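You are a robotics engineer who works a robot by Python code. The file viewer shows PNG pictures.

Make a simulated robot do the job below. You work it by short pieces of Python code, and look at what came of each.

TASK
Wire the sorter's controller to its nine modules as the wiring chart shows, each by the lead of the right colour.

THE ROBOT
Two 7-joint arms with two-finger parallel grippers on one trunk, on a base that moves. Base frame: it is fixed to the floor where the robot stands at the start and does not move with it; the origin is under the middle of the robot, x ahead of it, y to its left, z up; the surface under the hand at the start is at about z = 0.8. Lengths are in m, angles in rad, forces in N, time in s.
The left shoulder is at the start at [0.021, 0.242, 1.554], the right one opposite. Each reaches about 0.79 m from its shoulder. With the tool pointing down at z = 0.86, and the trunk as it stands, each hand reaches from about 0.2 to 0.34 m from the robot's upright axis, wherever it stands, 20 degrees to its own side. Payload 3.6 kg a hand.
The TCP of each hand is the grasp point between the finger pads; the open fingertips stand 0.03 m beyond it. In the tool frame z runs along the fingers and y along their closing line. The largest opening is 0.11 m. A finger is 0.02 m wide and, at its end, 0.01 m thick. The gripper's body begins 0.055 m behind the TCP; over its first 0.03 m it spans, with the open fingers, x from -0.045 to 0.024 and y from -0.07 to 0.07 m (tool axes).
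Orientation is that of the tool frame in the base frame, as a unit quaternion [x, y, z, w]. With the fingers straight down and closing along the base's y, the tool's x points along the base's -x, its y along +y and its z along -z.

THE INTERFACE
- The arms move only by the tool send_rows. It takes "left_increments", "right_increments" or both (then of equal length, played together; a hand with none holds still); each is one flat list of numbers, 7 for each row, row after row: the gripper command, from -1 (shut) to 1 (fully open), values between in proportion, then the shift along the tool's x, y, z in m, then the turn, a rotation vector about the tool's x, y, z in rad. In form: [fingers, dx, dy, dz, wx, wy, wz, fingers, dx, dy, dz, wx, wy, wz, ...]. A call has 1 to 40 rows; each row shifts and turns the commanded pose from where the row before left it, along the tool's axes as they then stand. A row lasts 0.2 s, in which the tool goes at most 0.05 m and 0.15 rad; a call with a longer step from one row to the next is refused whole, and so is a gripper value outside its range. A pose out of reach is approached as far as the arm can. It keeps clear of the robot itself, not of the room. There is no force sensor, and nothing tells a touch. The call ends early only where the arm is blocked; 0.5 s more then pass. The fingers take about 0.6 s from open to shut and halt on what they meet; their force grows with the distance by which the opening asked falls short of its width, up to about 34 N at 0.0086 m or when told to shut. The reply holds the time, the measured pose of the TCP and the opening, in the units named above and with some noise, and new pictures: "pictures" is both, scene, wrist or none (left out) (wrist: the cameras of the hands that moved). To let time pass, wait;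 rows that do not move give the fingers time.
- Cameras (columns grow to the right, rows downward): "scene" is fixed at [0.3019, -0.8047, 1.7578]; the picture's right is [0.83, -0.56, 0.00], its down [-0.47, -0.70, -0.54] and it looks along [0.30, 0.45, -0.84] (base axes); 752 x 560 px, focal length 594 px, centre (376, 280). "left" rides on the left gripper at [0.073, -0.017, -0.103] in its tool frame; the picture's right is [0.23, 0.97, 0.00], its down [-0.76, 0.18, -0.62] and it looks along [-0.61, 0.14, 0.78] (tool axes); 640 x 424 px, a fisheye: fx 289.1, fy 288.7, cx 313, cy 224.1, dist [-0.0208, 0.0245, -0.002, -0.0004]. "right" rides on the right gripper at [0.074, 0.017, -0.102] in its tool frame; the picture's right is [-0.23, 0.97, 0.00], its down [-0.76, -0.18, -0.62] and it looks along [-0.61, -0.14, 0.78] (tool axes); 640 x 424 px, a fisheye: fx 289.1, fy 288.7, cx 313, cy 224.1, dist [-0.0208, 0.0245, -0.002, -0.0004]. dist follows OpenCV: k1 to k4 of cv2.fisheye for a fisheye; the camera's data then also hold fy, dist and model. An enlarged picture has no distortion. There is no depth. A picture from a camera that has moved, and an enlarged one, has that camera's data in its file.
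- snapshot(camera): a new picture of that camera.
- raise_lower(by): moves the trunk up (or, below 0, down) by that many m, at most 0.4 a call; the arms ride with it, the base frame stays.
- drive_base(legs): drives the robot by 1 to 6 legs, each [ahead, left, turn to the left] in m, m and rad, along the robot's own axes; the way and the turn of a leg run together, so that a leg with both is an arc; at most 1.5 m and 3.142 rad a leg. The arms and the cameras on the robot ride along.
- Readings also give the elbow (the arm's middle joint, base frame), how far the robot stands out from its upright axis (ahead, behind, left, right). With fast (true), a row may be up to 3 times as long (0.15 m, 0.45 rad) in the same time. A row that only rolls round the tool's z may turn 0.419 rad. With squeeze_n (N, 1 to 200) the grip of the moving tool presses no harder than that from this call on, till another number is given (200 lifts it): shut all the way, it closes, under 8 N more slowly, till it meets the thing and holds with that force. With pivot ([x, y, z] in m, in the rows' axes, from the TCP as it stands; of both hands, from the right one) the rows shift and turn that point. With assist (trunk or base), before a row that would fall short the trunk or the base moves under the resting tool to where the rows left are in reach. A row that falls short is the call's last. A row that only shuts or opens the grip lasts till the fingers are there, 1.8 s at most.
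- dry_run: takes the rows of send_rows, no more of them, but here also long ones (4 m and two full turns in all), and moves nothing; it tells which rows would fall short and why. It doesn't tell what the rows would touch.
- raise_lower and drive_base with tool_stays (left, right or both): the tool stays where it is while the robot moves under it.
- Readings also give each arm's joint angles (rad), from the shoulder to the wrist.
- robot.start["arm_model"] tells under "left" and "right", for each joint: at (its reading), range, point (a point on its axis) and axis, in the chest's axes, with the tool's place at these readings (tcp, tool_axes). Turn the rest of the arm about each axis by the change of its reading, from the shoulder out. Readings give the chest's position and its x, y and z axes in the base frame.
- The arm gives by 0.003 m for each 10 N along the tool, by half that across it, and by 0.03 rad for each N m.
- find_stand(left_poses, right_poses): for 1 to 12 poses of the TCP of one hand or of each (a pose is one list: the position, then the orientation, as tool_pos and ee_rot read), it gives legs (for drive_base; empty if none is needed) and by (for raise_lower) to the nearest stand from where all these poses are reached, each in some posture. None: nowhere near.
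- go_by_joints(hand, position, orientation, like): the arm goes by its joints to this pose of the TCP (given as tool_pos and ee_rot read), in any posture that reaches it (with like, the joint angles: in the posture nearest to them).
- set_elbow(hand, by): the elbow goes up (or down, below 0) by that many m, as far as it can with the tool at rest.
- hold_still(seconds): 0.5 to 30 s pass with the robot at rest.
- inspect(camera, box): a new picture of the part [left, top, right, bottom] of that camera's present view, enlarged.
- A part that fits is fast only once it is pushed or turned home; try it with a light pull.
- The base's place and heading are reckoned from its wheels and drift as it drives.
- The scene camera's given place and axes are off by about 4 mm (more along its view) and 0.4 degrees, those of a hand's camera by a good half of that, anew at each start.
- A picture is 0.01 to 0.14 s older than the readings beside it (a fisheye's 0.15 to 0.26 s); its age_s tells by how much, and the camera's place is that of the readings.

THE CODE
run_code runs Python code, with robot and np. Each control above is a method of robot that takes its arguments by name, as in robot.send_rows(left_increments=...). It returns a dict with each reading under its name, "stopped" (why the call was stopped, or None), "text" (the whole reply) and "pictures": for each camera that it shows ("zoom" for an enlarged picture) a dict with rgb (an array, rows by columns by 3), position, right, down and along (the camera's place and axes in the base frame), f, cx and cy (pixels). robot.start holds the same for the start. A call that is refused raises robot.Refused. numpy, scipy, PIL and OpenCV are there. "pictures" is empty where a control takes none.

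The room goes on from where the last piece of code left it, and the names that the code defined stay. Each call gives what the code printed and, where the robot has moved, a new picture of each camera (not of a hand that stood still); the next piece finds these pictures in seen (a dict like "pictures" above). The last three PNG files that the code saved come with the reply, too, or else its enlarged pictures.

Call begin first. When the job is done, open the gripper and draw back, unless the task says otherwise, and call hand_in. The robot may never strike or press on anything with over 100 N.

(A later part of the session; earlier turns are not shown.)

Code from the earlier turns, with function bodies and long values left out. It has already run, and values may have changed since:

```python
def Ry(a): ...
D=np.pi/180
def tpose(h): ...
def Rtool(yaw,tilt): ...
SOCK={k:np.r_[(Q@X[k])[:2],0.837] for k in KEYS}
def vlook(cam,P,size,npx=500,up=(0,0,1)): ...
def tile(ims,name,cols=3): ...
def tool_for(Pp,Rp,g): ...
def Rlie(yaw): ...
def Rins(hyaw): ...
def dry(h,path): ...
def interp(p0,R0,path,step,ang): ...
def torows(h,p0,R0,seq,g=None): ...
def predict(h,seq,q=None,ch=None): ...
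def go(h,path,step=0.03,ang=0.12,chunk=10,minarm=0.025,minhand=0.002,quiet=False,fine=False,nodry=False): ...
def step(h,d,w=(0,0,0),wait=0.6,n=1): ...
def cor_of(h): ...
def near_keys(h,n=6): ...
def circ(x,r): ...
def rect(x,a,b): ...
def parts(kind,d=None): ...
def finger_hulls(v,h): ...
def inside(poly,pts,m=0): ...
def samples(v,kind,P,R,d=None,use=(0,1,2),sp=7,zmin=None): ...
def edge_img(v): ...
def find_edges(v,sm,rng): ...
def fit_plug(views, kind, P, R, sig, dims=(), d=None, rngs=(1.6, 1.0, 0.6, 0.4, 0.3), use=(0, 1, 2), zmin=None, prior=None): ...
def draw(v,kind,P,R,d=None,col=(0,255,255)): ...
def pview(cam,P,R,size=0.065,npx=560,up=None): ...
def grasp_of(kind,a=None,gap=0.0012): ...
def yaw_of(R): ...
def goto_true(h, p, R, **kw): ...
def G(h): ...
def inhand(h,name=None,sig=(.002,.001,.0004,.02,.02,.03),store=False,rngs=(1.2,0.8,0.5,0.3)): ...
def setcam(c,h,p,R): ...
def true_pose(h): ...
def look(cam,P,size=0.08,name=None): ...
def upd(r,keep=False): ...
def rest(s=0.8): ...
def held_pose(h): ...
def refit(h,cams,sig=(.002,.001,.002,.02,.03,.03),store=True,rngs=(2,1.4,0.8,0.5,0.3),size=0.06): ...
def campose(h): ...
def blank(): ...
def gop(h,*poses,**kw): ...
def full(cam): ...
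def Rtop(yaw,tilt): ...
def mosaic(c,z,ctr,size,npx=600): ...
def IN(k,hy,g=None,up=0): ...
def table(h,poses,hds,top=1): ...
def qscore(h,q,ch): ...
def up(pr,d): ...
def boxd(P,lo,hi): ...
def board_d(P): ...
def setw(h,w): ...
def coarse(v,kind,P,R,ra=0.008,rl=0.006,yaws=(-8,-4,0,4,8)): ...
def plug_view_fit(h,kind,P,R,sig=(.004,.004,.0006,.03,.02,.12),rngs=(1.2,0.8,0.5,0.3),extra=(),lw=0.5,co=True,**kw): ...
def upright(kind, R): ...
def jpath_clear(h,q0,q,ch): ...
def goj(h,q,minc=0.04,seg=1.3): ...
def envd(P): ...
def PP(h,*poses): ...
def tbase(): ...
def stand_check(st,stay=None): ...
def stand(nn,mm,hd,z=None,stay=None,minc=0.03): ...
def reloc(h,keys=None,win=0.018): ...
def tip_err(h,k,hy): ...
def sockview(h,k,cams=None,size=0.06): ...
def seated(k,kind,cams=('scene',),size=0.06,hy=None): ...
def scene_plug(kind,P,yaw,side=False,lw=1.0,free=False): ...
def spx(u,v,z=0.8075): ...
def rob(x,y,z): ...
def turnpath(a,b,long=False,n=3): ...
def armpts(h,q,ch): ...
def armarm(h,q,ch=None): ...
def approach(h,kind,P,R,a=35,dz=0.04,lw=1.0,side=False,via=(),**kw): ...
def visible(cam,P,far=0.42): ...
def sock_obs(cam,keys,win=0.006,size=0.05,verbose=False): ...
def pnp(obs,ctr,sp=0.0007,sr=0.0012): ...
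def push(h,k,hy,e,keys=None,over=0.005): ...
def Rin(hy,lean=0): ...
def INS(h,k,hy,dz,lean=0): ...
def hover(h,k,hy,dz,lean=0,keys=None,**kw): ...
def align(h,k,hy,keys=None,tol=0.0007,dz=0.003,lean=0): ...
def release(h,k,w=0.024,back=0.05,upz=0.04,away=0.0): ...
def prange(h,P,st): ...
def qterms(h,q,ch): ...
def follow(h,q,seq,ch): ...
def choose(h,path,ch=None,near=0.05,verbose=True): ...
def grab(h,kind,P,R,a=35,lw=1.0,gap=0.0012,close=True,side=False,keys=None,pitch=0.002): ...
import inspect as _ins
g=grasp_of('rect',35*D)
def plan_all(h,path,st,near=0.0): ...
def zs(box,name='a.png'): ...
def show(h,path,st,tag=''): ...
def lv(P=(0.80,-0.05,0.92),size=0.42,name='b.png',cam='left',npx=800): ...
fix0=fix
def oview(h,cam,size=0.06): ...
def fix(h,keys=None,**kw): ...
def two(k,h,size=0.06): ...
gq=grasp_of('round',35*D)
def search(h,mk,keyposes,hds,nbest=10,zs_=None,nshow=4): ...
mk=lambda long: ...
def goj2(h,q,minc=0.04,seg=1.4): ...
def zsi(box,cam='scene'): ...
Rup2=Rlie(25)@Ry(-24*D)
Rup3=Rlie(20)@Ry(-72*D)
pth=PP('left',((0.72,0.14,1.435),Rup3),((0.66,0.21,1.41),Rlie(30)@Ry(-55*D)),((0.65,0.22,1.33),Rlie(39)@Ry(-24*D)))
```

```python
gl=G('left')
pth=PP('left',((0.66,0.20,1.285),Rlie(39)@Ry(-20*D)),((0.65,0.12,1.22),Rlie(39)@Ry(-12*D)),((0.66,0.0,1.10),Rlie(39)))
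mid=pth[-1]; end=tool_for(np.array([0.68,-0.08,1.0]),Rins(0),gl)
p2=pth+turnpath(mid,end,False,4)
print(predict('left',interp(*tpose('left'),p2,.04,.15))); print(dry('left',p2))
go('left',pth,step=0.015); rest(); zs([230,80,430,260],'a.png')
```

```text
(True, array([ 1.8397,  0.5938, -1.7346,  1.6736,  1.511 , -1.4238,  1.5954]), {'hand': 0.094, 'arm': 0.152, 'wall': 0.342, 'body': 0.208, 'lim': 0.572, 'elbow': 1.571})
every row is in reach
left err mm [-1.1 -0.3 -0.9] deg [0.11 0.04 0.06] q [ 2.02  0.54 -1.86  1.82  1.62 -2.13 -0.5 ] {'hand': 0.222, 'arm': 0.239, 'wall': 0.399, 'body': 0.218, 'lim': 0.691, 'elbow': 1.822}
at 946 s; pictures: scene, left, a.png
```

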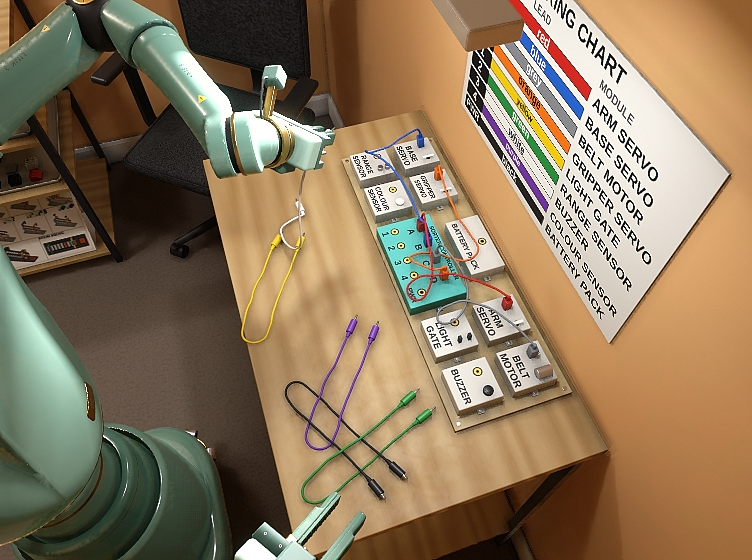

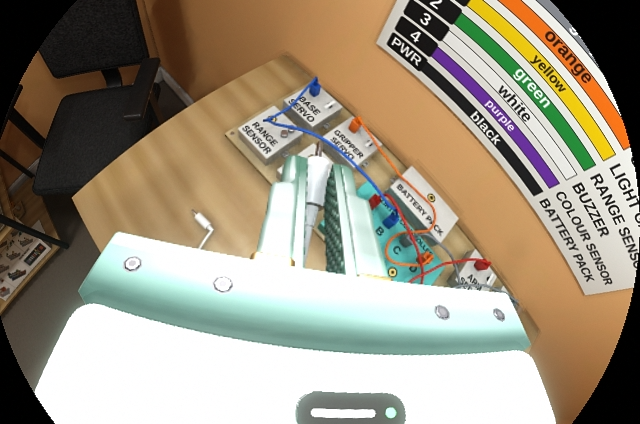

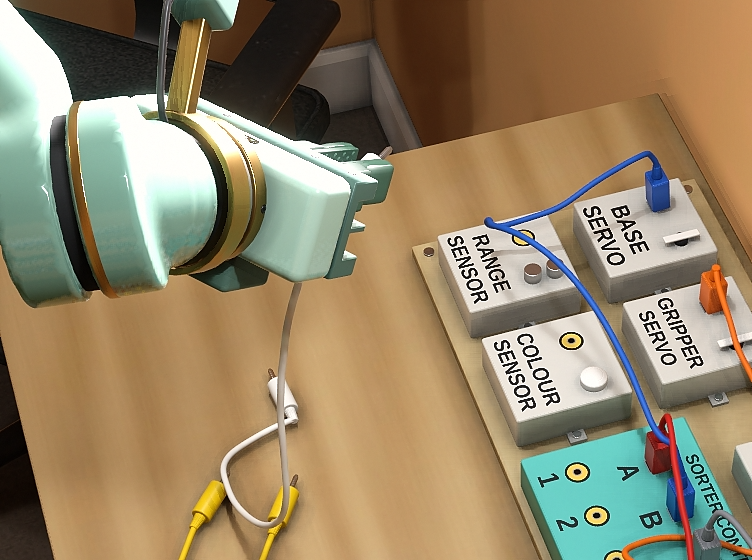

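```python
go('left',turnpath(tpose('left'),end,False,4))
gop('left',((0.735,-0.102,0.90),Rins(0))); rest()
fix('left',verbose=True); fix0('right',['buz','light','1','2','4','col','rng'],win=0.012,verbose=True)
o=refit('left',['left','scene'],sig=(0.002,0.001,0.002,0.001,0.05,0.03),store=False)
tile(o,'a.png',cols=2); zs([260,170,460,350],'b.png')
```

```text
left err mm [ 0.1 -0.6  1.1] deg [ 0.03 -0.05 -0.29] q [ 1.81  0.59 -1.72  1.67  1.49 -1.42  1.59] {'hand': 0.259, 'arm': 0.259, 'wall': 0.356, 'body': 0.223, 'lim': 0.843, 'elbow': 1.669}
left err mm [ 0.2  2.6 -1.7] deg [ 0.03 -0.05 -0.29] q [ 1.59  0.4  -1.72  1.29  1.3  -1.19  1.42] {'hand': 0.147, 'arm': 0.234, 'wall': 0.301, 'body': 0.197, 'lim': 0.799, 'elbow': 1.286}
3 0.94 [-0.4  1.6]; 4 0.9 [-0.3  1.5]; 2 0.97 [-0.2  1.7]; PWR 0.8 [0.1 1.2]; 1 0.98 [-0.1  1.9]; light 0.9 [0.4 0.9]; 
fix left ['3', '4', '2', '1', 'light'] [ 0.8 -1.6 -0.5  0.6  0.7 -0.7] res 0.17
buz 0.94 [4.6 3.8]; light 0.89 [4.3 4.6]; 1 0.93 [3.5 6.5]; 2 0.94 [3.5 6. ]; 4 0.62 [3.6 5.5]; col 0.89 [3.5 7.4]; 
fix right ['buz', 'light', '1', '2', 'col'] [-0.6 -0.8 -1.4  0.3  1.4 -1.5] res 0.04
refit: shift mm [-0.22 -0.03  0.42] turn deg [-0.   0.6 -0.4] res 0.028 in tool [0.0033 0.0001 0.0391]
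at 958 s; pictures: scene, left, a.png, b.png
```

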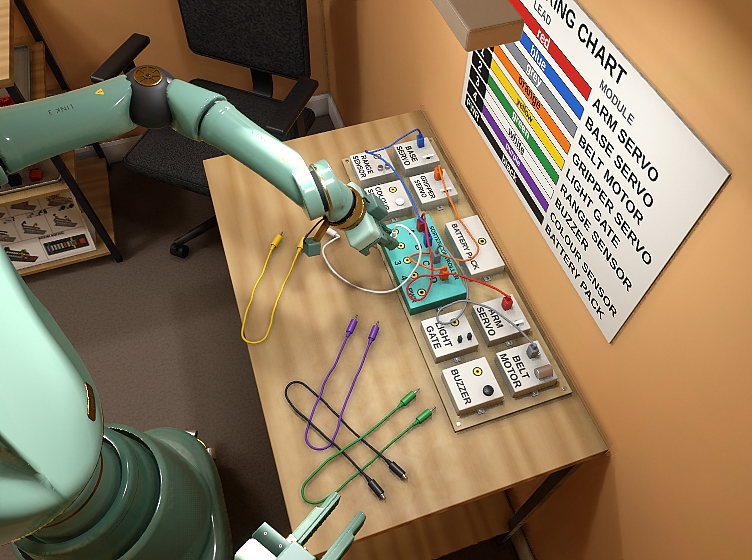

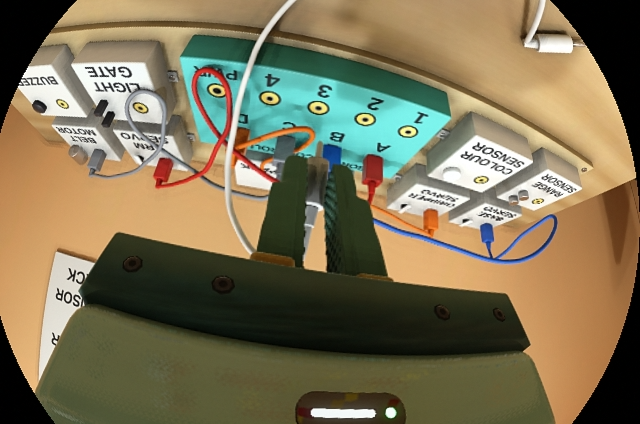

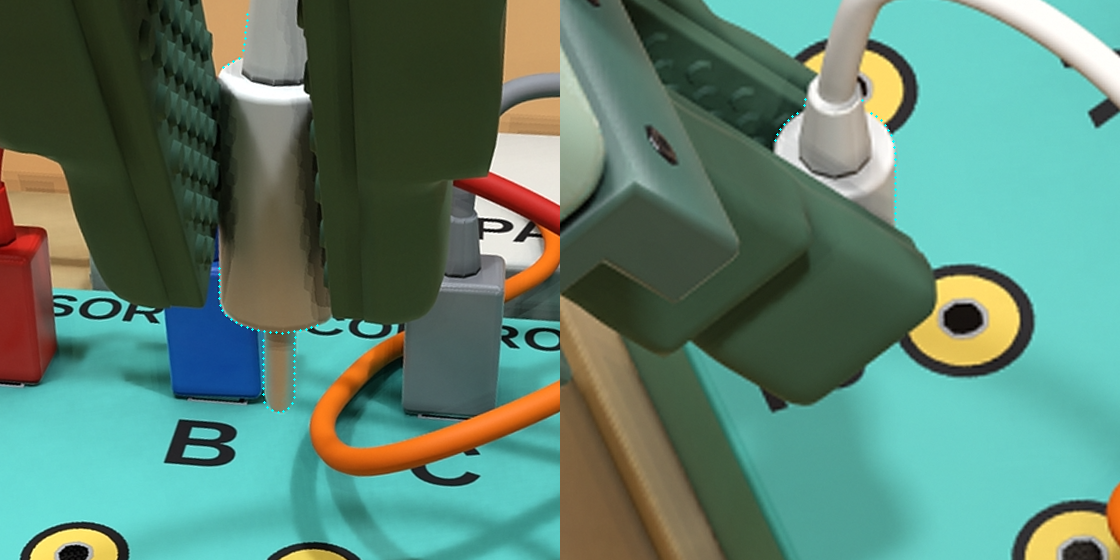

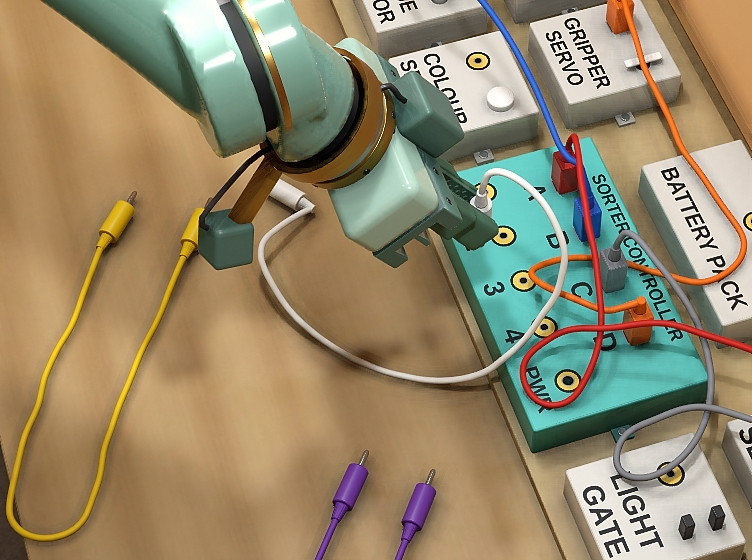

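```python
tg=(np.array([0.66,-0.42,0.99]),Rtool(72,62))
print(predict('right',interp(*tpose('right'),[tg],.04,.15))); print(dry('right',[tg]))
go('right',tg); rest()
fix('left',['1','2','3'],verbose=True); fix0('right',['buz','light','1','2','3','4','col'],win=0.01,verbose=True)
o=refit('left',['left','right'],sig=(0.002,0.001,0.002,0.001,0.05,0.03),store=False)
tile(o,'a.png',cols=2)
```

```text
(True, array([ 0.9708,  0.6429, -0.6364,  1.3243,  2.1548, -1.3306, -0.6526]), {'hand': 0.15, 'arm': 0.17, 'wall': 0.3, 'body': 0.217, 'lim': 0.333, 'elbow': 1.324})
every row is in reach
right err mm [-0.  -0.8  0.4] deg [-0.01 -0.33 -0.04] q [ 0.95  0.62 -0.58  1.32  2.13 -1.37 -0.64] {'hand': 0.152, 'arm': 0.17, 'wall': 0.301, 'body': 0.214, 'lim': 0.733, 'elbow': 1.316}
1 0.98 [-0.3  1.8]; 2 0.97 [-0.3  1.7]; 3 0.94 [-0.2  1.7]; 
fix left ['1', '2', '3'] [ 0.6 -1.6 -0.3 -0.1 -0.1 -0.7] res 0.03
buz 0.96 [0.  1.4]; light 0.91 [-0.1  1.2]; 1 0.94 [-0.3  1.1]; 2 0.95 [-0.3  1. ]; 3 0.36 [-0.4  1. ]; 4 0.9 [-0.3  1. ]; 
fix right ['buz', 'light', '1', '2', '4'] [ 0.  -1.2 -0.   0.3  0.2 -0.7] res 0.03
refit: shift mm [-0.18  0.02  0.39] turn deg [-0.  -0.1 -0.1] res 0.028 in tool [0.0033 0.     0.0391]
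at 961 s; pictures: scene, right, a.png
```

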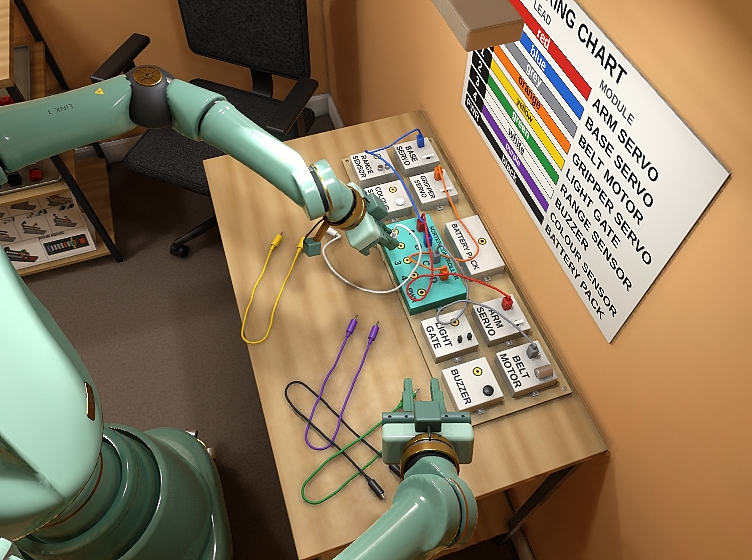

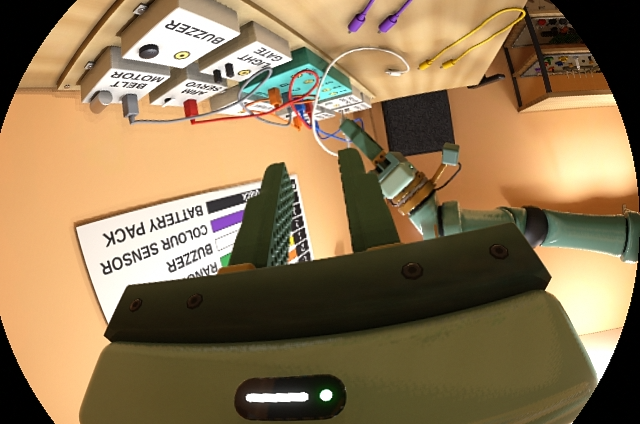

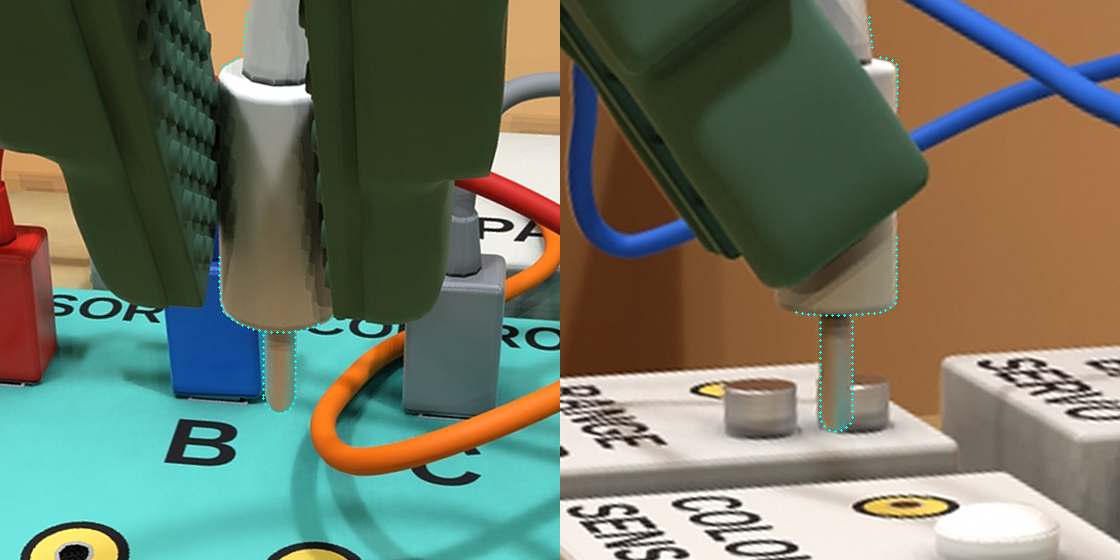

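```python
rest()
fix('left',['1','2','3','4'])
ims=refit('left',['left','right'],sig=(0.002,0.001,0.002,0.001,0.05,0.03),store=True)
e=hover('left','3',0,0.008,keys=['1','2','3','4'])
print(fix0('right',['3','4','PWR','2'],win=0.01))
ims+=sockview('left','3',['left','right'])
tile(ims,'a.png')
```

```text
fix left ['1', '2', '3', '4'] [ 0.6 -1.6 -0.3  0.1 -0.1 -0.8] res 0.03
refit: shift mm [-0.33  0.05  0.54] turn deg [-0.  -0.1 -0.2] res 0.036 in tool [ 0.0034 -0.      0.0389]
fix left ['1', '2', '4'] [ 1.8 -0.6 -1.5  0.1 -0.1 -0.5] res 0.02
tip off socket mm [ 0.56 -0.9   7.63] tilt/turn deg [-0.1  0.   0. ]
fix right ['2'] [ 0.5 -0.2 -0.3 -0.4 -0.1 -0.6] res 0.0
[ 0.0005 -0.0002 -0.0003 -0.0004 -0.0001 -0.0006]
at 965 s; pictures: scene, left, a.png
```

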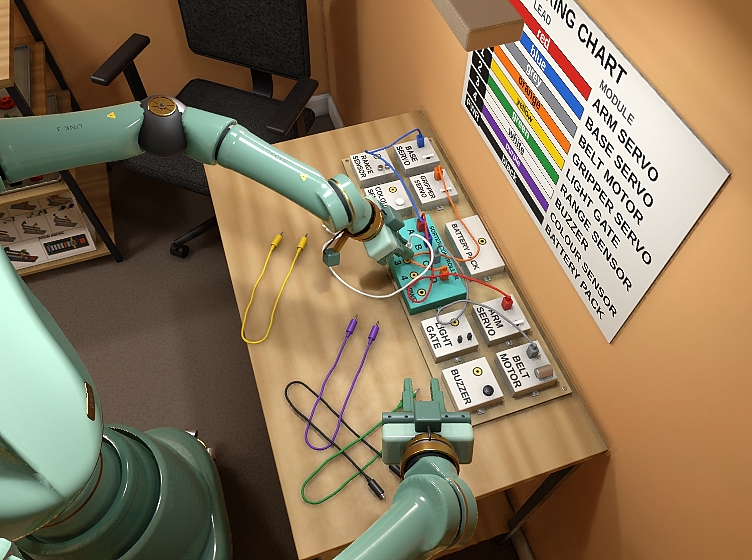

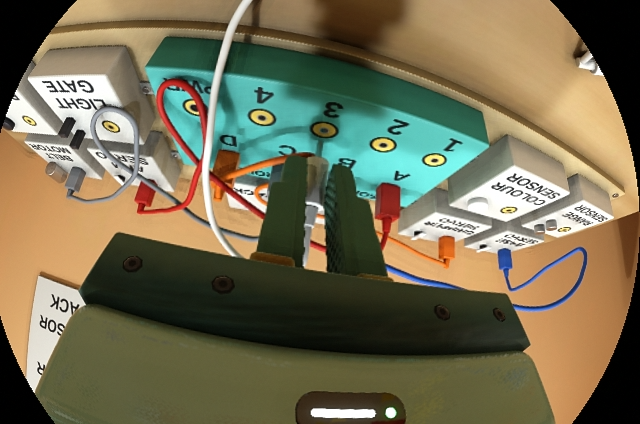

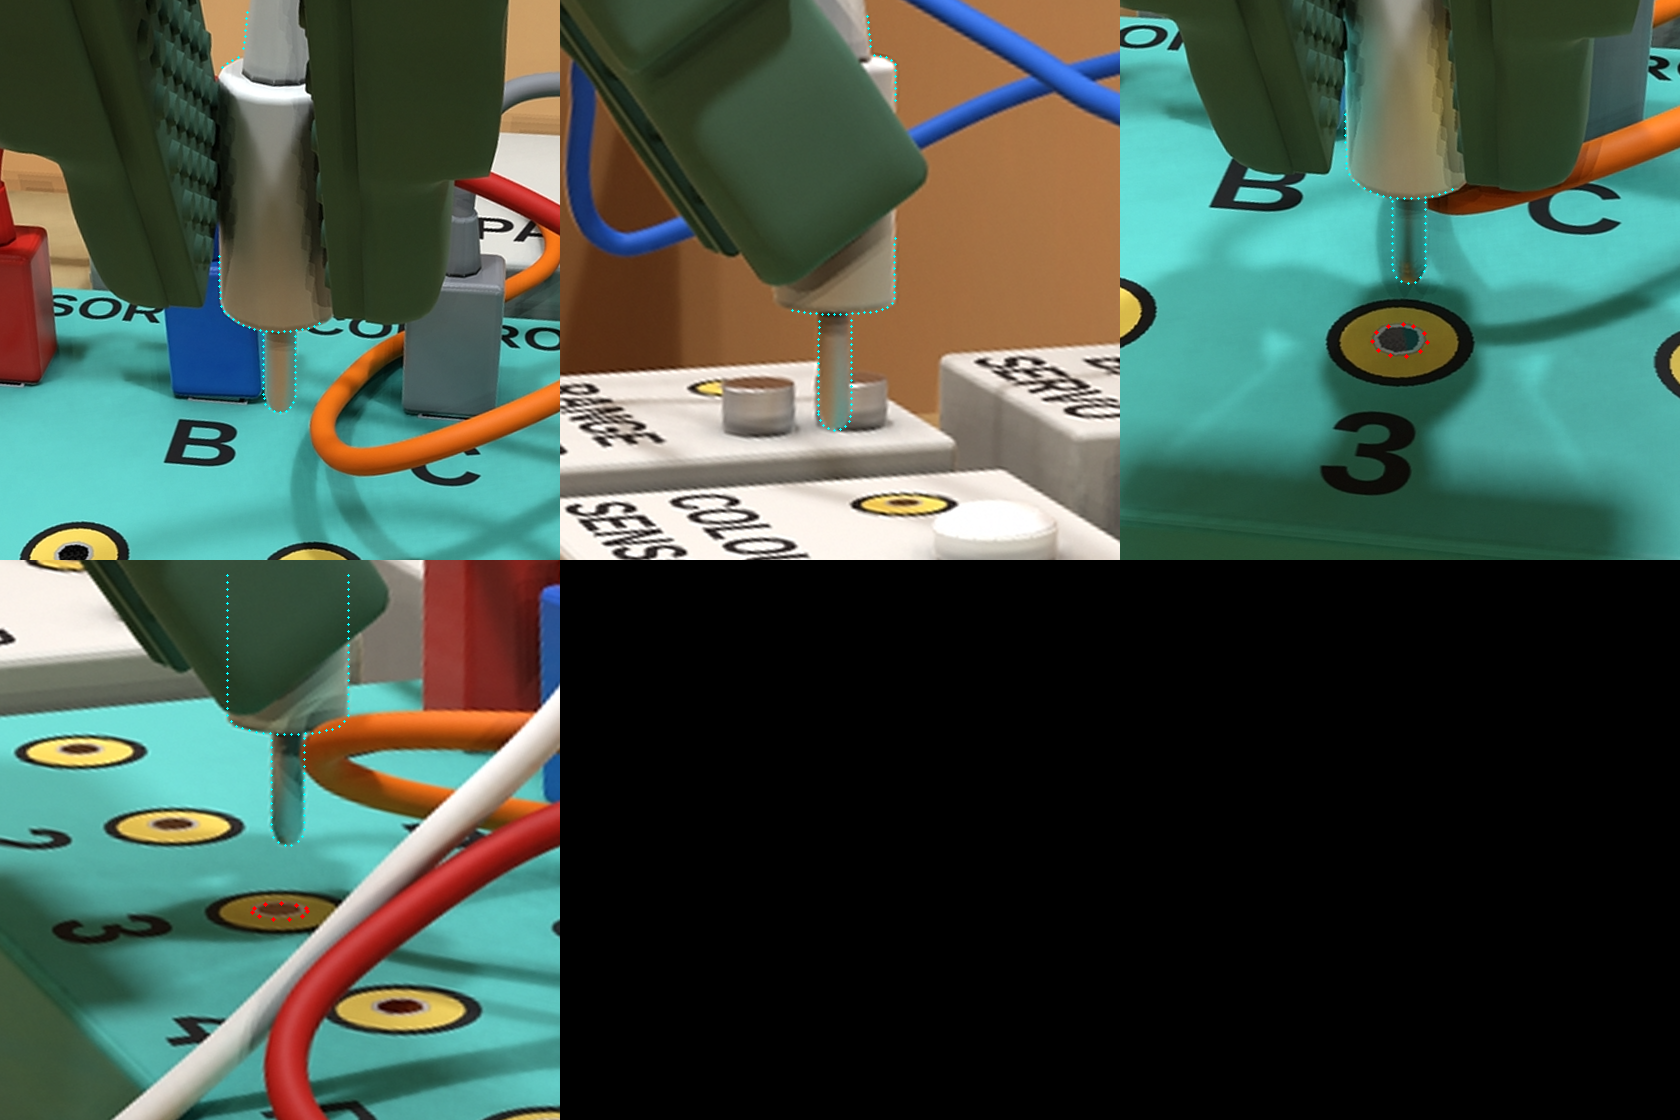

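```python
K3=['1','2','4']
e=align('left','3',0,K3,tol=0.0005)
fix0('right',['2','4'],win=0.01)
tile(sockview('left','3',['left','right'],size=0.04),'a.png')
```

```text
fix left ['1', '2', '4'] [ 0.2 -1.8 -0.3  1.4 -0.  -1.1] res 0.04
tip off socket mm [-1.02 -0.3   2.96] tilt/turn deg [-0.2  0.1  0. ]
fix left ['1', '2', '4'] [-0.4 -0.3 -0.4  1.3  0.1 -0.9] res 0.04
tip off socket mm [-0.1  -0.43  2.89] tilt/turn deg [0.3 0.1 0. ]
fix right ['2'] [ 0.5 -0.2 -0.3 -0.4 -0.1 -0.6] res 0.0
at 968 s; pictures: scene, left, a.png
```

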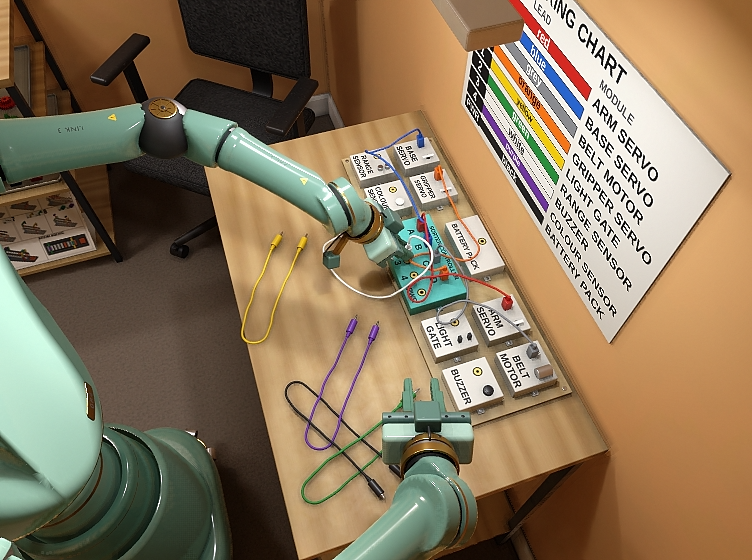

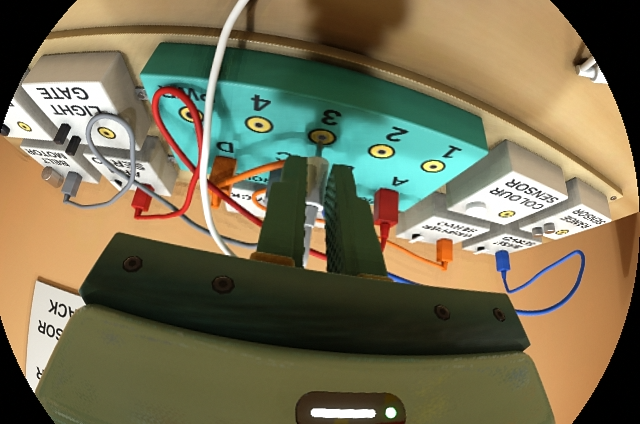

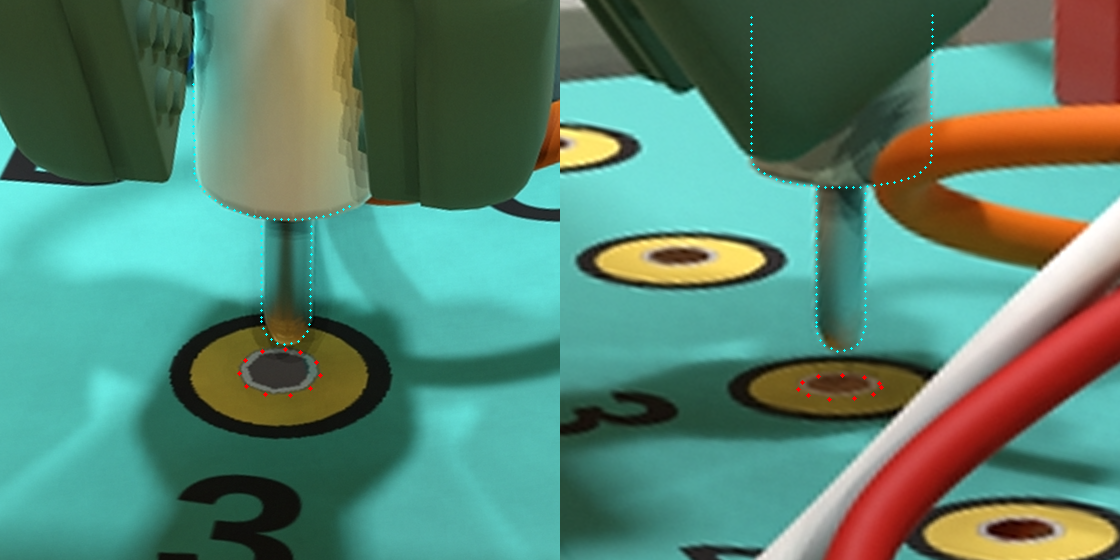

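```python
e=push('left','3',0,e,K3)
fix0('right',['2','4'],win=0.01)
tile(sockview('left','3',['left','right'],size=0.04),'a.png')
```

```text
fix left ['1', '2', '4'] [ 0.9 -0.7 -0.1  0.4 -0.1 -0.8] res 0.03
  asked -4.5 tip off socket mm [ 0.09  0.17 -3.87] tilt/turn deg [ 0.5 -0.   0. ]
fix left ['1', '2', '4'] [ 0.8 -1.6 -0.5  0.1 -0.1 -0.7] res 0.03
  asked -13.7 tip off socket mm [ 0.08  0.18 -9.54] tilt/turn deg [ 0.6 -0.5  0. ]
fix left ['1', '2', '4'] [ 0.3 -1.6  0.4  0.6 -0.  -0.6] res 0.02
  asked -18.7 tip off socket mm [  0.21   0.22 -14.09] tilt/turn deg [ 0.2 -0.8  0. ]
fix left ['1', '2', '4'] [ 0.7 -1.4 -0.6  1.8 -0.  -1.4] res 0.05
  asked -11.7 tip off socket mm [  0.07   0.2  -14.05] tilt/turn deg [ 0.3 -0.1  0. ]
  after light pull: moved 0.05 mm
fix: no socket seen
at 974 s; pictures: scene, left, a.png
```

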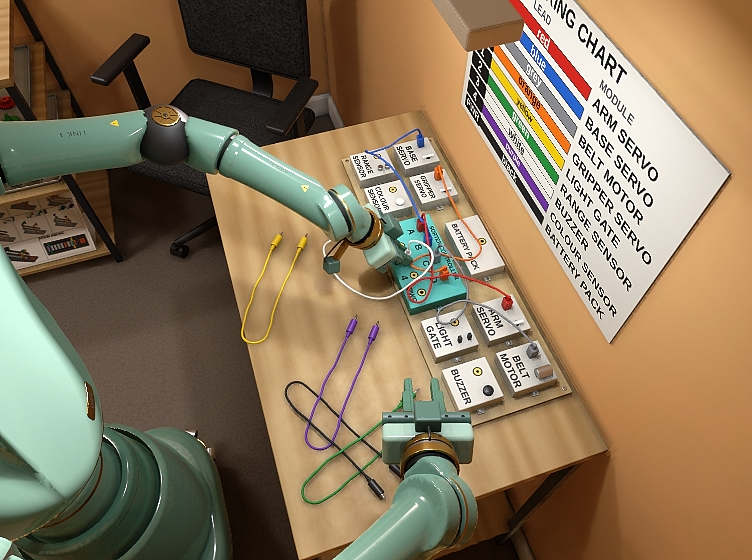

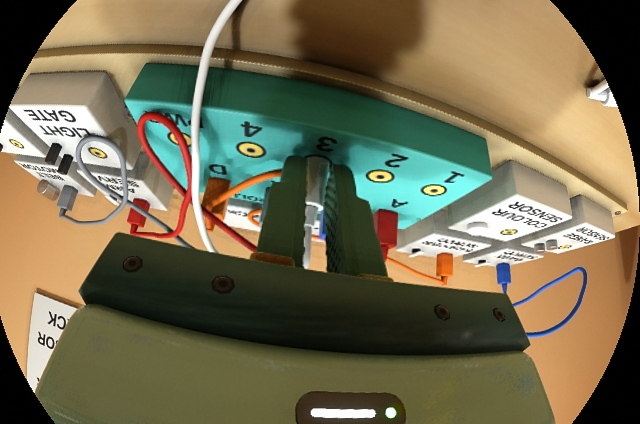

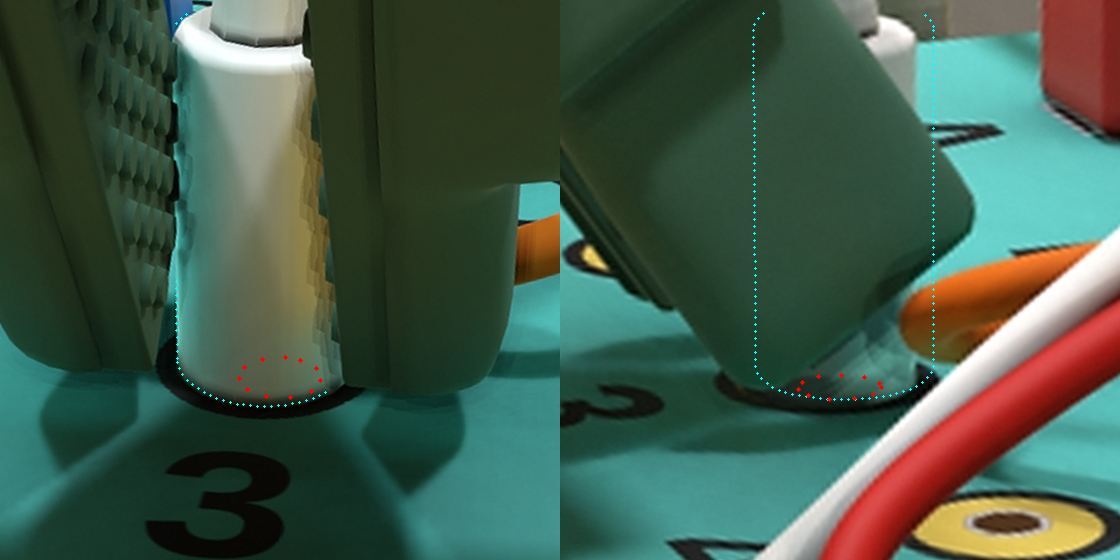

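```python
release('left','3',w=0.022,back=0.06,upz=0.05)
zs([300,200,520,360],'a.png')
lv(SOCK['3']+[0,0,0.02],0.22,'b.png','right')
```

```text
width 0.0217 [ 0.7101 -0.1039  0.9689]
at 978 s; pictures: scene, left, a.png, b.png
```

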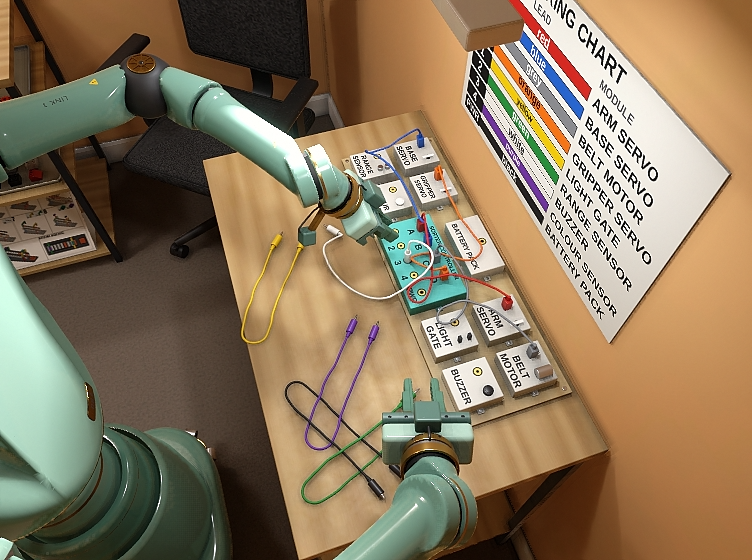

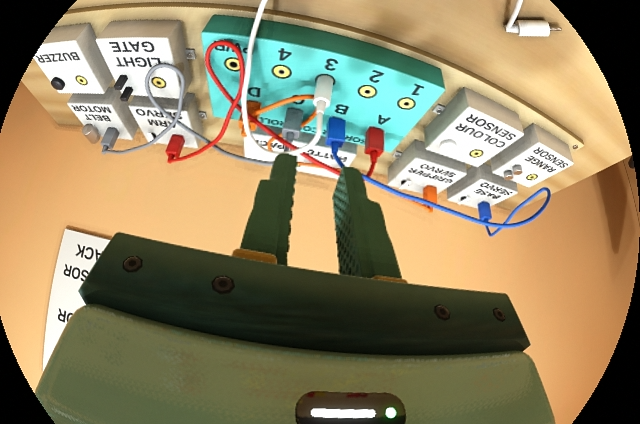

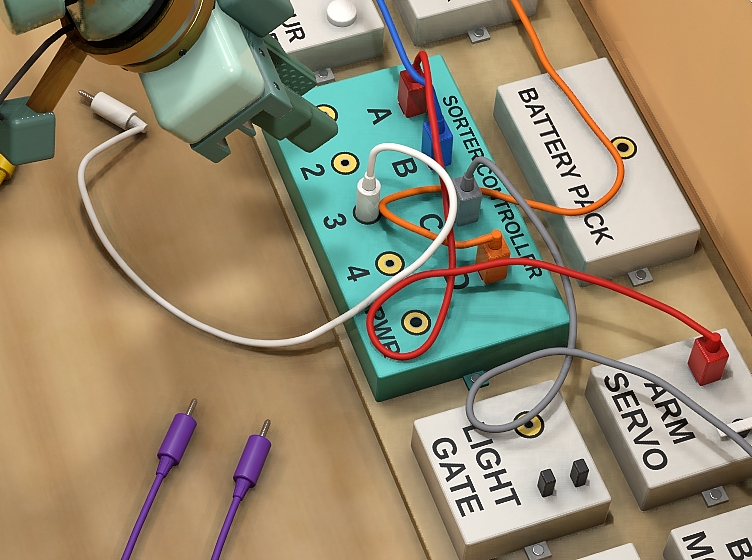

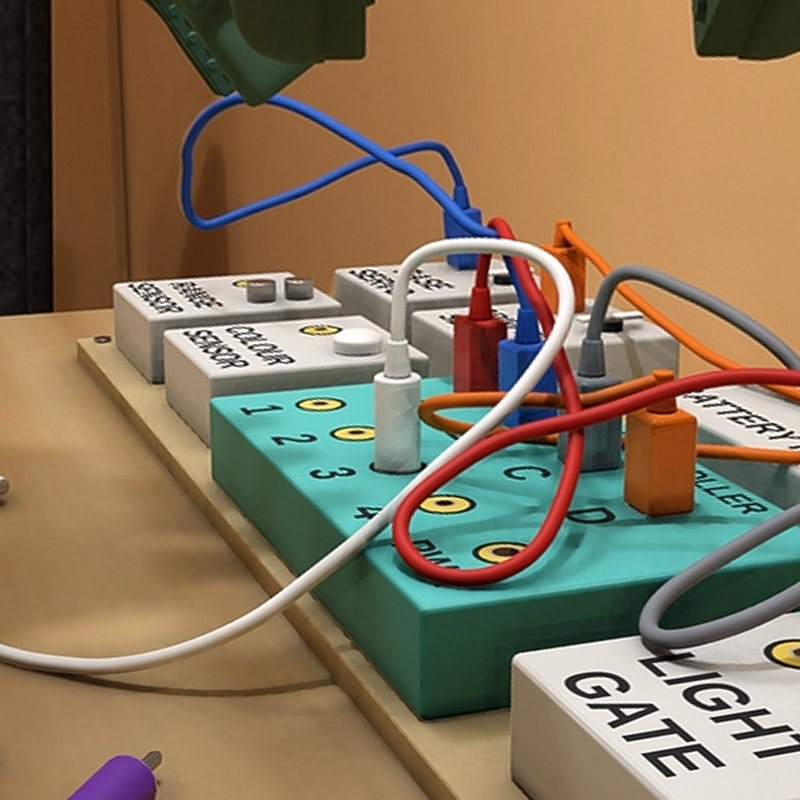

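```python
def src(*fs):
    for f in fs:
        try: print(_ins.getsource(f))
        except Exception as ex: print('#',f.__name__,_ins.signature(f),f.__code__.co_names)
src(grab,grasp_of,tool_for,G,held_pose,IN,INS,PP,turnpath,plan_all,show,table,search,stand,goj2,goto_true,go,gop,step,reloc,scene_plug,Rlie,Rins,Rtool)
print(g,gq)
```

```text
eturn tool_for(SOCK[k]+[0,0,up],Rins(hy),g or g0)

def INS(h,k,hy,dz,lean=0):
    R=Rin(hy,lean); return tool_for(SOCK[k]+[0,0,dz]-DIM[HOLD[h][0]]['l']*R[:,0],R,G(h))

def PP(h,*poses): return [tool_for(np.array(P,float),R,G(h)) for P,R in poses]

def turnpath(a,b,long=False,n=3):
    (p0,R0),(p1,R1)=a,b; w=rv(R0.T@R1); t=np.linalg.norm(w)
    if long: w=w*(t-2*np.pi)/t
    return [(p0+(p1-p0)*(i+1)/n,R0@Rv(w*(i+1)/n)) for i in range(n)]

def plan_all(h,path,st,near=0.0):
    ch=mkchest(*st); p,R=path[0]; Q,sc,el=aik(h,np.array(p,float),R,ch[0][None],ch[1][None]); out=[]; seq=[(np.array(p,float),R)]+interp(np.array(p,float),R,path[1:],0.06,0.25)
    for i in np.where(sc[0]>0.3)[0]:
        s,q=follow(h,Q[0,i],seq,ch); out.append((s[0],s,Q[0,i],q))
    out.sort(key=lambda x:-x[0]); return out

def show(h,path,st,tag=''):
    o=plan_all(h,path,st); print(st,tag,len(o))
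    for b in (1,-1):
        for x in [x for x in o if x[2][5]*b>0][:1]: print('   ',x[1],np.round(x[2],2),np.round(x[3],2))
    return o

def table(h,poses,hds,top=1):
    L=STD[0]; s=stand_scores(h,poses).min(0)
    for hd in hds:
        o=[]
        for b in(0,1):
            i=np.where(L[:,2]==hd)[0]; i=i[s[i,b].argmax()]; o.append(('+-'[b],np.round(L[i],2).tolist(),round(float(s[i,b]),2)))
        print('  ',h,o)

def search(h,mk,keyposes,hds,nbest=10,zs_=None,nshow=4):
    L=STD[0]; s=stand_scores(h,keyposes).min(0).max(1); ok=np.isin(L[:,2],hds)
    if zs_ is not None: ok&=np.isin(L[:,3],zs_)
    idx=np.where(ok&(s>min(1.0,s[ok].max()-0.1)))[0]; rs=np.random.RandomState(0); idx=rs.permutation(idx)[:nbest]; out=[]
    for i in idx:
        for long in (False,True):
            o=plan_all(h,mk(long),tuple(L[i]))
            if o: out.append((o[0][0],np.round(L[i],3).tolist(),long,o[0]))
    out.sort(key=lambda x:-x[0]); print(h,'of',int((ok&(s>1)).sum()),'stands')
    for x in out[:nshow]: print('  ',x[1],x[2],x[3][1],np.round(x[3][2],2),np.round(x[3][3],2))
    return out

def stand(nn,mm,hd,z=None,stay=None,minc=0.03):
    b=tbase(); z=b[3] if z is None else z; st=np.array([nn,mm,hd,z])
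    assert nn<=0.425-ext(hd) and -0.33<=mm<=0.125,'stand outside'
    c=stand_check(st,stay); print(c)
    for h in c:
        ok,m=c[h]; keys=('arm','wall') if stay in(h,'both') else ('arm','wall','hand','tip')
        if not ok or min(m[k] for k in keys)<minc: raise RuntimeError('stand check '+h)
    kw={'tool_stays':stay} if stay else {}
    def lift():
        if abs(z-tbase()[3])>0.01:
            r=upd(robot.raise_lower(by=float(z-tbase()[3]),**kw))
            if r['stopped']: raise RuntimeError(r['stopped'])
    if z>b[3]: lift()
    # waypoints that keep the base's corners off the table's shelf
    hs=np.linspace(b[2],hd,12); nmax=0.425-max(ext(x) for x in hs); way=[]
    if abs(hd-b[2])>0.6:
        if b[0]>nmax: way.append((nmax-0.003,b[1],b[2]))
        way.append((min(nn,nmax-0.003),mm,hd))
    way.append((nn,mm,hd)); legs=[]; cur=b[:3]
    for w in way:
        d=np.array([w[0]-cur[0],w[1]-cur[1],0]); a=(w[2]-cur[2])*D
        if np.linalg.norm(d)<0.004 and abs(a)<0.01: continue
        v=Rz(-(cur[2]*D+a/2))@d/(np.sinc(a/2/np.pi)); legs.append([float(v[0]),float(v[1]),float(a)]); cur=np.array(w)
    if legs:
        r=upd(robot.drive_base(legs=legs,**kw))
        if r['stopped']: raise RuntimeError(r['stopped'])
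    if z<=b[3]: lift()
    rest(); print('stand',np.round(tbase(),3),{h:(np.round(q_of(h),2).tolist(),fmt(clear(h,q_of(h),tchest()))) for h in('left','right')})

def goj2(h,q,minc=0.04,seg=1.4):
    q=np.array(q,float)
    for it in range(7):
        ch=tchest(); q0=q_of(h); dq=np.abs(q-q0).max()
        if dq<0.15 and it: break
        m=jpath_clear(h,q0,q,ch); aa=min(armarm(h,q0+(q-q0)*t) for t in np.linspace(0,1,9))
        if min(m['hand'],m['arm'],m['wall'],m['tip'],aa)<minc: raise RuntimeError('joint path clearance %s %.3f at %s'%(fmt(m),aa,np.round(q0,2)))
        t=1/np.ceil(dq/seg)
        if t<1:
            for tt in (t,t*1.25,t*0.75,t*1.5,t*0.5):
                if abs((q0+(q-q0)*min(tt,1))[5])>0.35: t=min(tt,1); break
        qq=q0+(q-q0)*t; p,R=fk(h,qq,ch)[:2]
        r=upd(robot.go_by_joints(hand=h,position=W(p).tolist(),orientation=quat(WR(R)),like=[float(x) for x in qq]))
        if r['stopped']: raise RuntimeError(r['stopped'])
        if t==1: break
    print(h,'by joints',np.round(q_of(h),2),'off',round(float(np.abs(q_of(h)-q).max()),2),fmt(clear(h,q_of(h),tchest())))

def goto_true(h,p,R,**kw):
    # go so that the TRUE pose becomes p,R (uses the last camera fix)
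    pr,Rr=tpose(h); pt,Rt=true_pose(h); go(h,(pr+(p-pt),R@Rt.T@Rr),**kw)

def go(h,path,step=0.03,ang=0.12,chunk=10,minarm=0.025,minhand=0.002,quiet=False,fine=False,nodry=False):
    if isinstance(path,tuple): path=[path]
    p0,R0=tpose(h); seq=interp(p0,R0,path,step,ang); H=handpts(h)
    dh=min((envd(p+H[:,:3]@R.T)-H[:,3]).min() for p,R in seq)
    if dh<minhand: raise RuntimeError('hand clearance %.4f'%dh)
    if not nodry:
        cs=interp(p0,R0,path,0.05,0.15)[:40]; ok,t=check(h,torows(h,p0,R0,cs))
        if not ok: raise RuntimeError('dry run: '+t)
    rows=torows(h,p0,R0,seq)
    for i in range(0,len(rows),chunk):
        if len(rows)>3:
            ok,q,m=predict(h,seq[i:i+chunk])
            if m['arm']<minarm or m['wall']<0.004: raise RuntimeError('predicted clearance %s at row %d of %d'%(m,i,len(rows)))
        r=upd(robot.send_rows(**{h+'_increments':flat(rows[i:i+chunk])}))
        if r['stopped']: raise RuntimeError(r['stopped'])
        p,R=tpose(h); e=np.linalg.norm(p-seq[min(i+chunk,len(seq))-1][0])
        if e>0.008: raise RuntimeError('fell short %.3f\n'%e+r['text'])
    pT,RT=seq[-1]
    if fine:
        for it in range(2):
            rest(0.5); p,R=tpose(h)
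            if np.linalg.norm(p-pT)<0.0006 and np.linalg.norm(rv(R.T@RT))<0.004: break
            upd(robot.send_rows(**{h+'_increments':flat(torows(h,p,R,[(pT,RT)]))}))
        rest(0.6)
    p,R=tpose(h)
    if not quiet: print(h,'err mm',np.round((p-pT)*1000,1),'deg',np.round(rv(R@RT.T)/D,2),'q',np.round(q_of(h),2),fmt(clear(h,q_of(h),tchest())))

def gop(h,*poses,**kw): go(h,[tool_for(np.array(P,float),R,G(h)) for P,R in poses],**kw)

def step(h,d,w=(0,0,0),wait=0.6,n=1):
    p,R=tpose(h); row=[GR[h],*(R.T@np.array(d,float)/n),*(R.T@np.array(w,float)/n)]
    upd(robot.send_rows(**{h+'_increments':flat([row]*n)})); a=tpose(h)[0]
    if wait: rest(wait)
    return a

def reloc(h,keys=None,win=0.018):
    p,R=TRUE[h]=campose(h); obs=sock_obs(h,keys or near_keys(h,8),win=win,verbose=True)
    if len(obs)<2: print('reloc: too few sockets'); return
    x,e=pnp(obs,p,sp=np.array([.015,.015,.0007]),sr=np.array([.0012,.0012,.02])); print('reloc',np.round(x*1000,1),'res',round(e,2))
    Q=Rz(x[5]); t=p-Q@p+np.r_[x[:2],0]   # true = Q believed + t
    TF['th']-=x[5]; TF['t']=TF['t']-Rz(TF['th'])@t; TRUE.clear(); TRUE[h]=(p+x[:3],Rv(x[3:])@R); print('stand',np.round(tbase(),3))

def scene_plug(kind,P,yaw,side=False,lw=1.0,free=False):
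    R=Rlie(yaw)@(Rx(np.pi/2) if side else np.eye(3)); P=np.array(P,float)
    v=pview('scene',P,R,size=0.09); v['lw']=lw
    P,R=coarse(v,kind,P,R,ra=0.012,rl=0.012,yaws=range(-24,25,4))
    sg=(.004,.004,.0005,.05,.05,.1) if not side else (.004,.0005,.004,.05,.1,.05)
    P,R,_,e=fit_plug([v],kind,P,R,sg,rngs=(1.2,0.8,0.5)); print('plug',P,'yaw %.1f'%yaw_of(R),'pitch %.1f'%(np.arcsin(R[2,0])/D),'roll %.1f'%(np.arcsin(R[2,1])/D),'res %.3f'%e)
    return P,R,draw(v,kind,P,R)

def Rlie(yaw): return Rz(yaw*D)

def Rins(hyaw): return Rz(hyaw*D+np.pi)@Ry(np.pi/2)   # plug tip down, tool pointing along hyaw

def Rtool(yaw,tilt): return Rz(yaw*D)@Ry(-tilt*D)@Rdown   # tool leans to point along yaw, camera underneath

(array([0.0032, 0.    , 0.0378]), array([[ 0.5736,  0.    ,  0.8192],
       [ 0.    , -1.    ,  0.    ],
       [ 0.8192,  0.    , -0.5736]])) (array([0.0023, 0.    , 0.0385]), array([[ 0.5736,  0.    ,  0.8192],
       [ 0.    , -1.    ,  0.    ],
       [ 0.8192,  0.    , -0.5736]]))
at 978 s; pictures: none, as the robot has not moved
```

```python
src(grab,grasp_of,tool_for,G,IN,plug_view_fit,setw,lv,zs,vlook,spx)
zs([260,300,460,520],'a.png')
```

```text
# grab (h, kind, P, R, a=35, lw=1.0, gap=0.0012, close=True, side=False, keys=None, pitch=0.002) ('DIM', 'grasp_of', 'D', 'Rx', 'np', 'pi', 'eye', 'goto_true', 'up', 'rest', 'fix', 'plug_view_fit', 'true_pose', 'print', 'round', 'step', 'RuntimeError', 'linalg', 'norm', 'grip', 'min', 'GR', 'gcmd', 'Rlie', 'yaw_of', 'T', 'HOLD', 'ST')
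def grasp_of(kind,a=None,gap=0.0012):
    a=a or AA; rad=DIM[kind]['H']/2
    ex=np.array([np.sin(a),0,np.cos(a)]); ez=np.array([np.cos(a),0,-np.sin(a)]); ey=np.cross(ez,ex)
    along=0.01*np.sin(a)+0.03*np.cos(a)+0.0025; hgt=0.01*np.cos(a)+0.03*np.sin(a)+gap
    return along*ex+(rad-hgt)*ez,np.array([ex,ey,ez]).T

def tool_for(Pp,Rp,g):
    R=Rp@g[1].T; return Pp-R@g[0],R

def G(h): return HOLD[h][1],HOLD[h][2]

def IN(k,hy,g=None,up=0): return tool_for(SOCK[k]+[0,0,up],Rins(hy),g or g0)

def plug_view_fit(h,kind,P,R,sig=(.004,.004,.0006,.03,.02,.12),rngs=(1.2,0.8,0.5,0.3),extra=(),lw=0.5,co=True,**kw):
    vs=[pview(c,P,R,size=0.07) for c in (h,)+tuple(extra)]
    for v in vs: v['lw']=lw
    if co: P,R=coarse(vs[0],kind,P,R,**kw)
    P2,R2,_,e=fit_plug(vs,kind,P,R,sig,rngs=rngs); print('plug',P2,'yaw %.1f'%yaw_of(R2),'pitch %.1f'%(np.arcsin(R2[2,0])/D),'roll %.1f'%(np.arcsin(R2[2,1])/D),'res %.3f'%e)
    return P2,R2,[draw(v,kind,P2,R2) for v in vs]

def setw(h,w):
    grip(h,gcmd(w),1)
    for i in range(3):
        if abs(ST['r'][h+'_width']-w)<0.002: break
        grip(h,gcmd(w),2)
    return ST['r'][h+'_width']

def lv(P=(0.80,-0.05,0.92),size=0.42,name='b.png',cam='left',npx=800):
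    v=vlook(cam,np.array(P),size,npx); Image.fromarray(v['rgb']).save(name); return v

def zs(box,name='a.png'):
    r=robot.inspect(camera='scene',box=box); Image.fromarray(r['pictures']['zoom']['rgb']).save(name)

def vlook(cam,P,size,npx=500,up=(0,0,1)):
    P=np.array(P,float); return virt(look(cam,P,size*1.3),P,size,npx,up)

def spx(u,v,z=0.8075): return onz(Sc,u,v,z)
at 978 s; pictures: a.png
```

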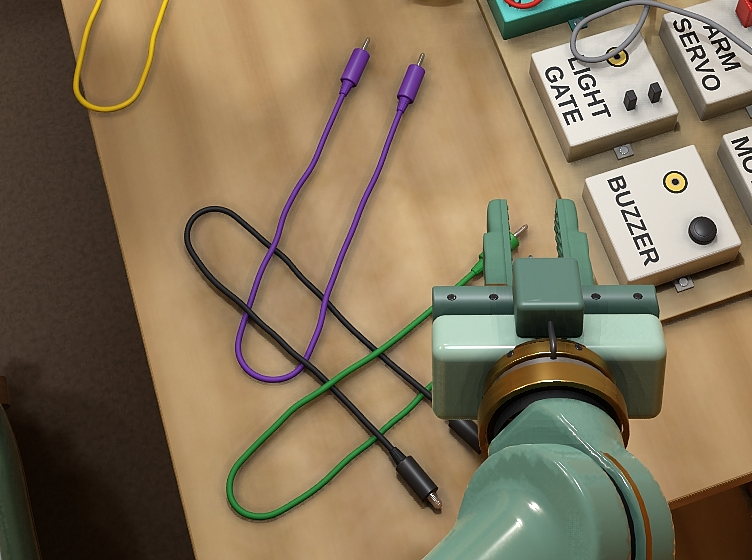

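```python
import time
P0=spx(330,230); print(P0)
Pw,Rw,im=scene_plug('round',[0.662,0.042,0.8064],125,lw=1.0)
tile([im],'a.png')
pk=tool_for(np.r_[Pw[:2],0.8064],Rlie(yaw_of(Rw)),gq)
for hy in (0,30,60):
    print(hy); table('right',[pk,IN('buz',hy,gq)],[0,15,30,45])
```

```text
[0.6495 0.0382 0.8075]
plug [0.648  0.0454 0.8065] yaw 126.2 pitch -2.3 roll 1.3 res 0.084
0
   right [('+', [0.21, -0.2, 0.0, 1.06], 0.48), ('-', [0.21, -0.2, 0.0, 1.06], 0.48)]
   right [('+', [0.16, -0.28, 15.0, 1.06], 0.48), ('-', [0.16, -0.28, 15.0, 1.06], 0.48)]
   right [('+', [0.14, -0.32, 30.0, 1.06], 0.48), ('-', [0.14, -0.32, 30.0, 1.06], 0.48)]
   right [('+', [0.13, -0.32, 45.0, 1.06], 0.48), ('-', [0.13, -0.32, 45.0, 1.06], 0.48)]
30
   right [('+', [0.21, -0.2, 0.0, 1.06], 0.48), ('-', [0.21, -0.2, 0.0, 1.06], 0.48)]
   right [('+', [0.16, -0.28, 15.0, 1.06], 0.48), ('-', [0.16, -0.28, 15.0, 1.06], 0.48)]
   right [('+', [0.14, -0.32, 30.0, 1.06], 0.48), ('-', [0.14, -0.32, 30.0, 1.06], 0.48)]
   right [('+', [0.13, -0.32, 45.0, 1.06], 0.48), ('-', [0.13, -0.32, 45.0, 1.06], 0.48)]
60
   right [('+', [0.21, -0.2, 0.0, 1.06], 0.48), ('-', [0.21, -0.2, 0.0, 1.06], 0.48)]
   right [('+', [0.16, -0.28, 15.0, 1.06], 0.48), ('-', [0.16, -0.28, 15.0, 1.06], 0.48)]
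   right [('+', [0.14, -0.32, 30.0, 1.06], 0.48), ('-', [0.14, -0.32, 30.0, 1.06], 0.48)]
   right [('+', [0.13, -0.32, 45.0, 1.06], 0.48), ('-', [0.13, -0.32, 45.0, 1.06], 0.48)]
at 978 s; pictures: a.png
```

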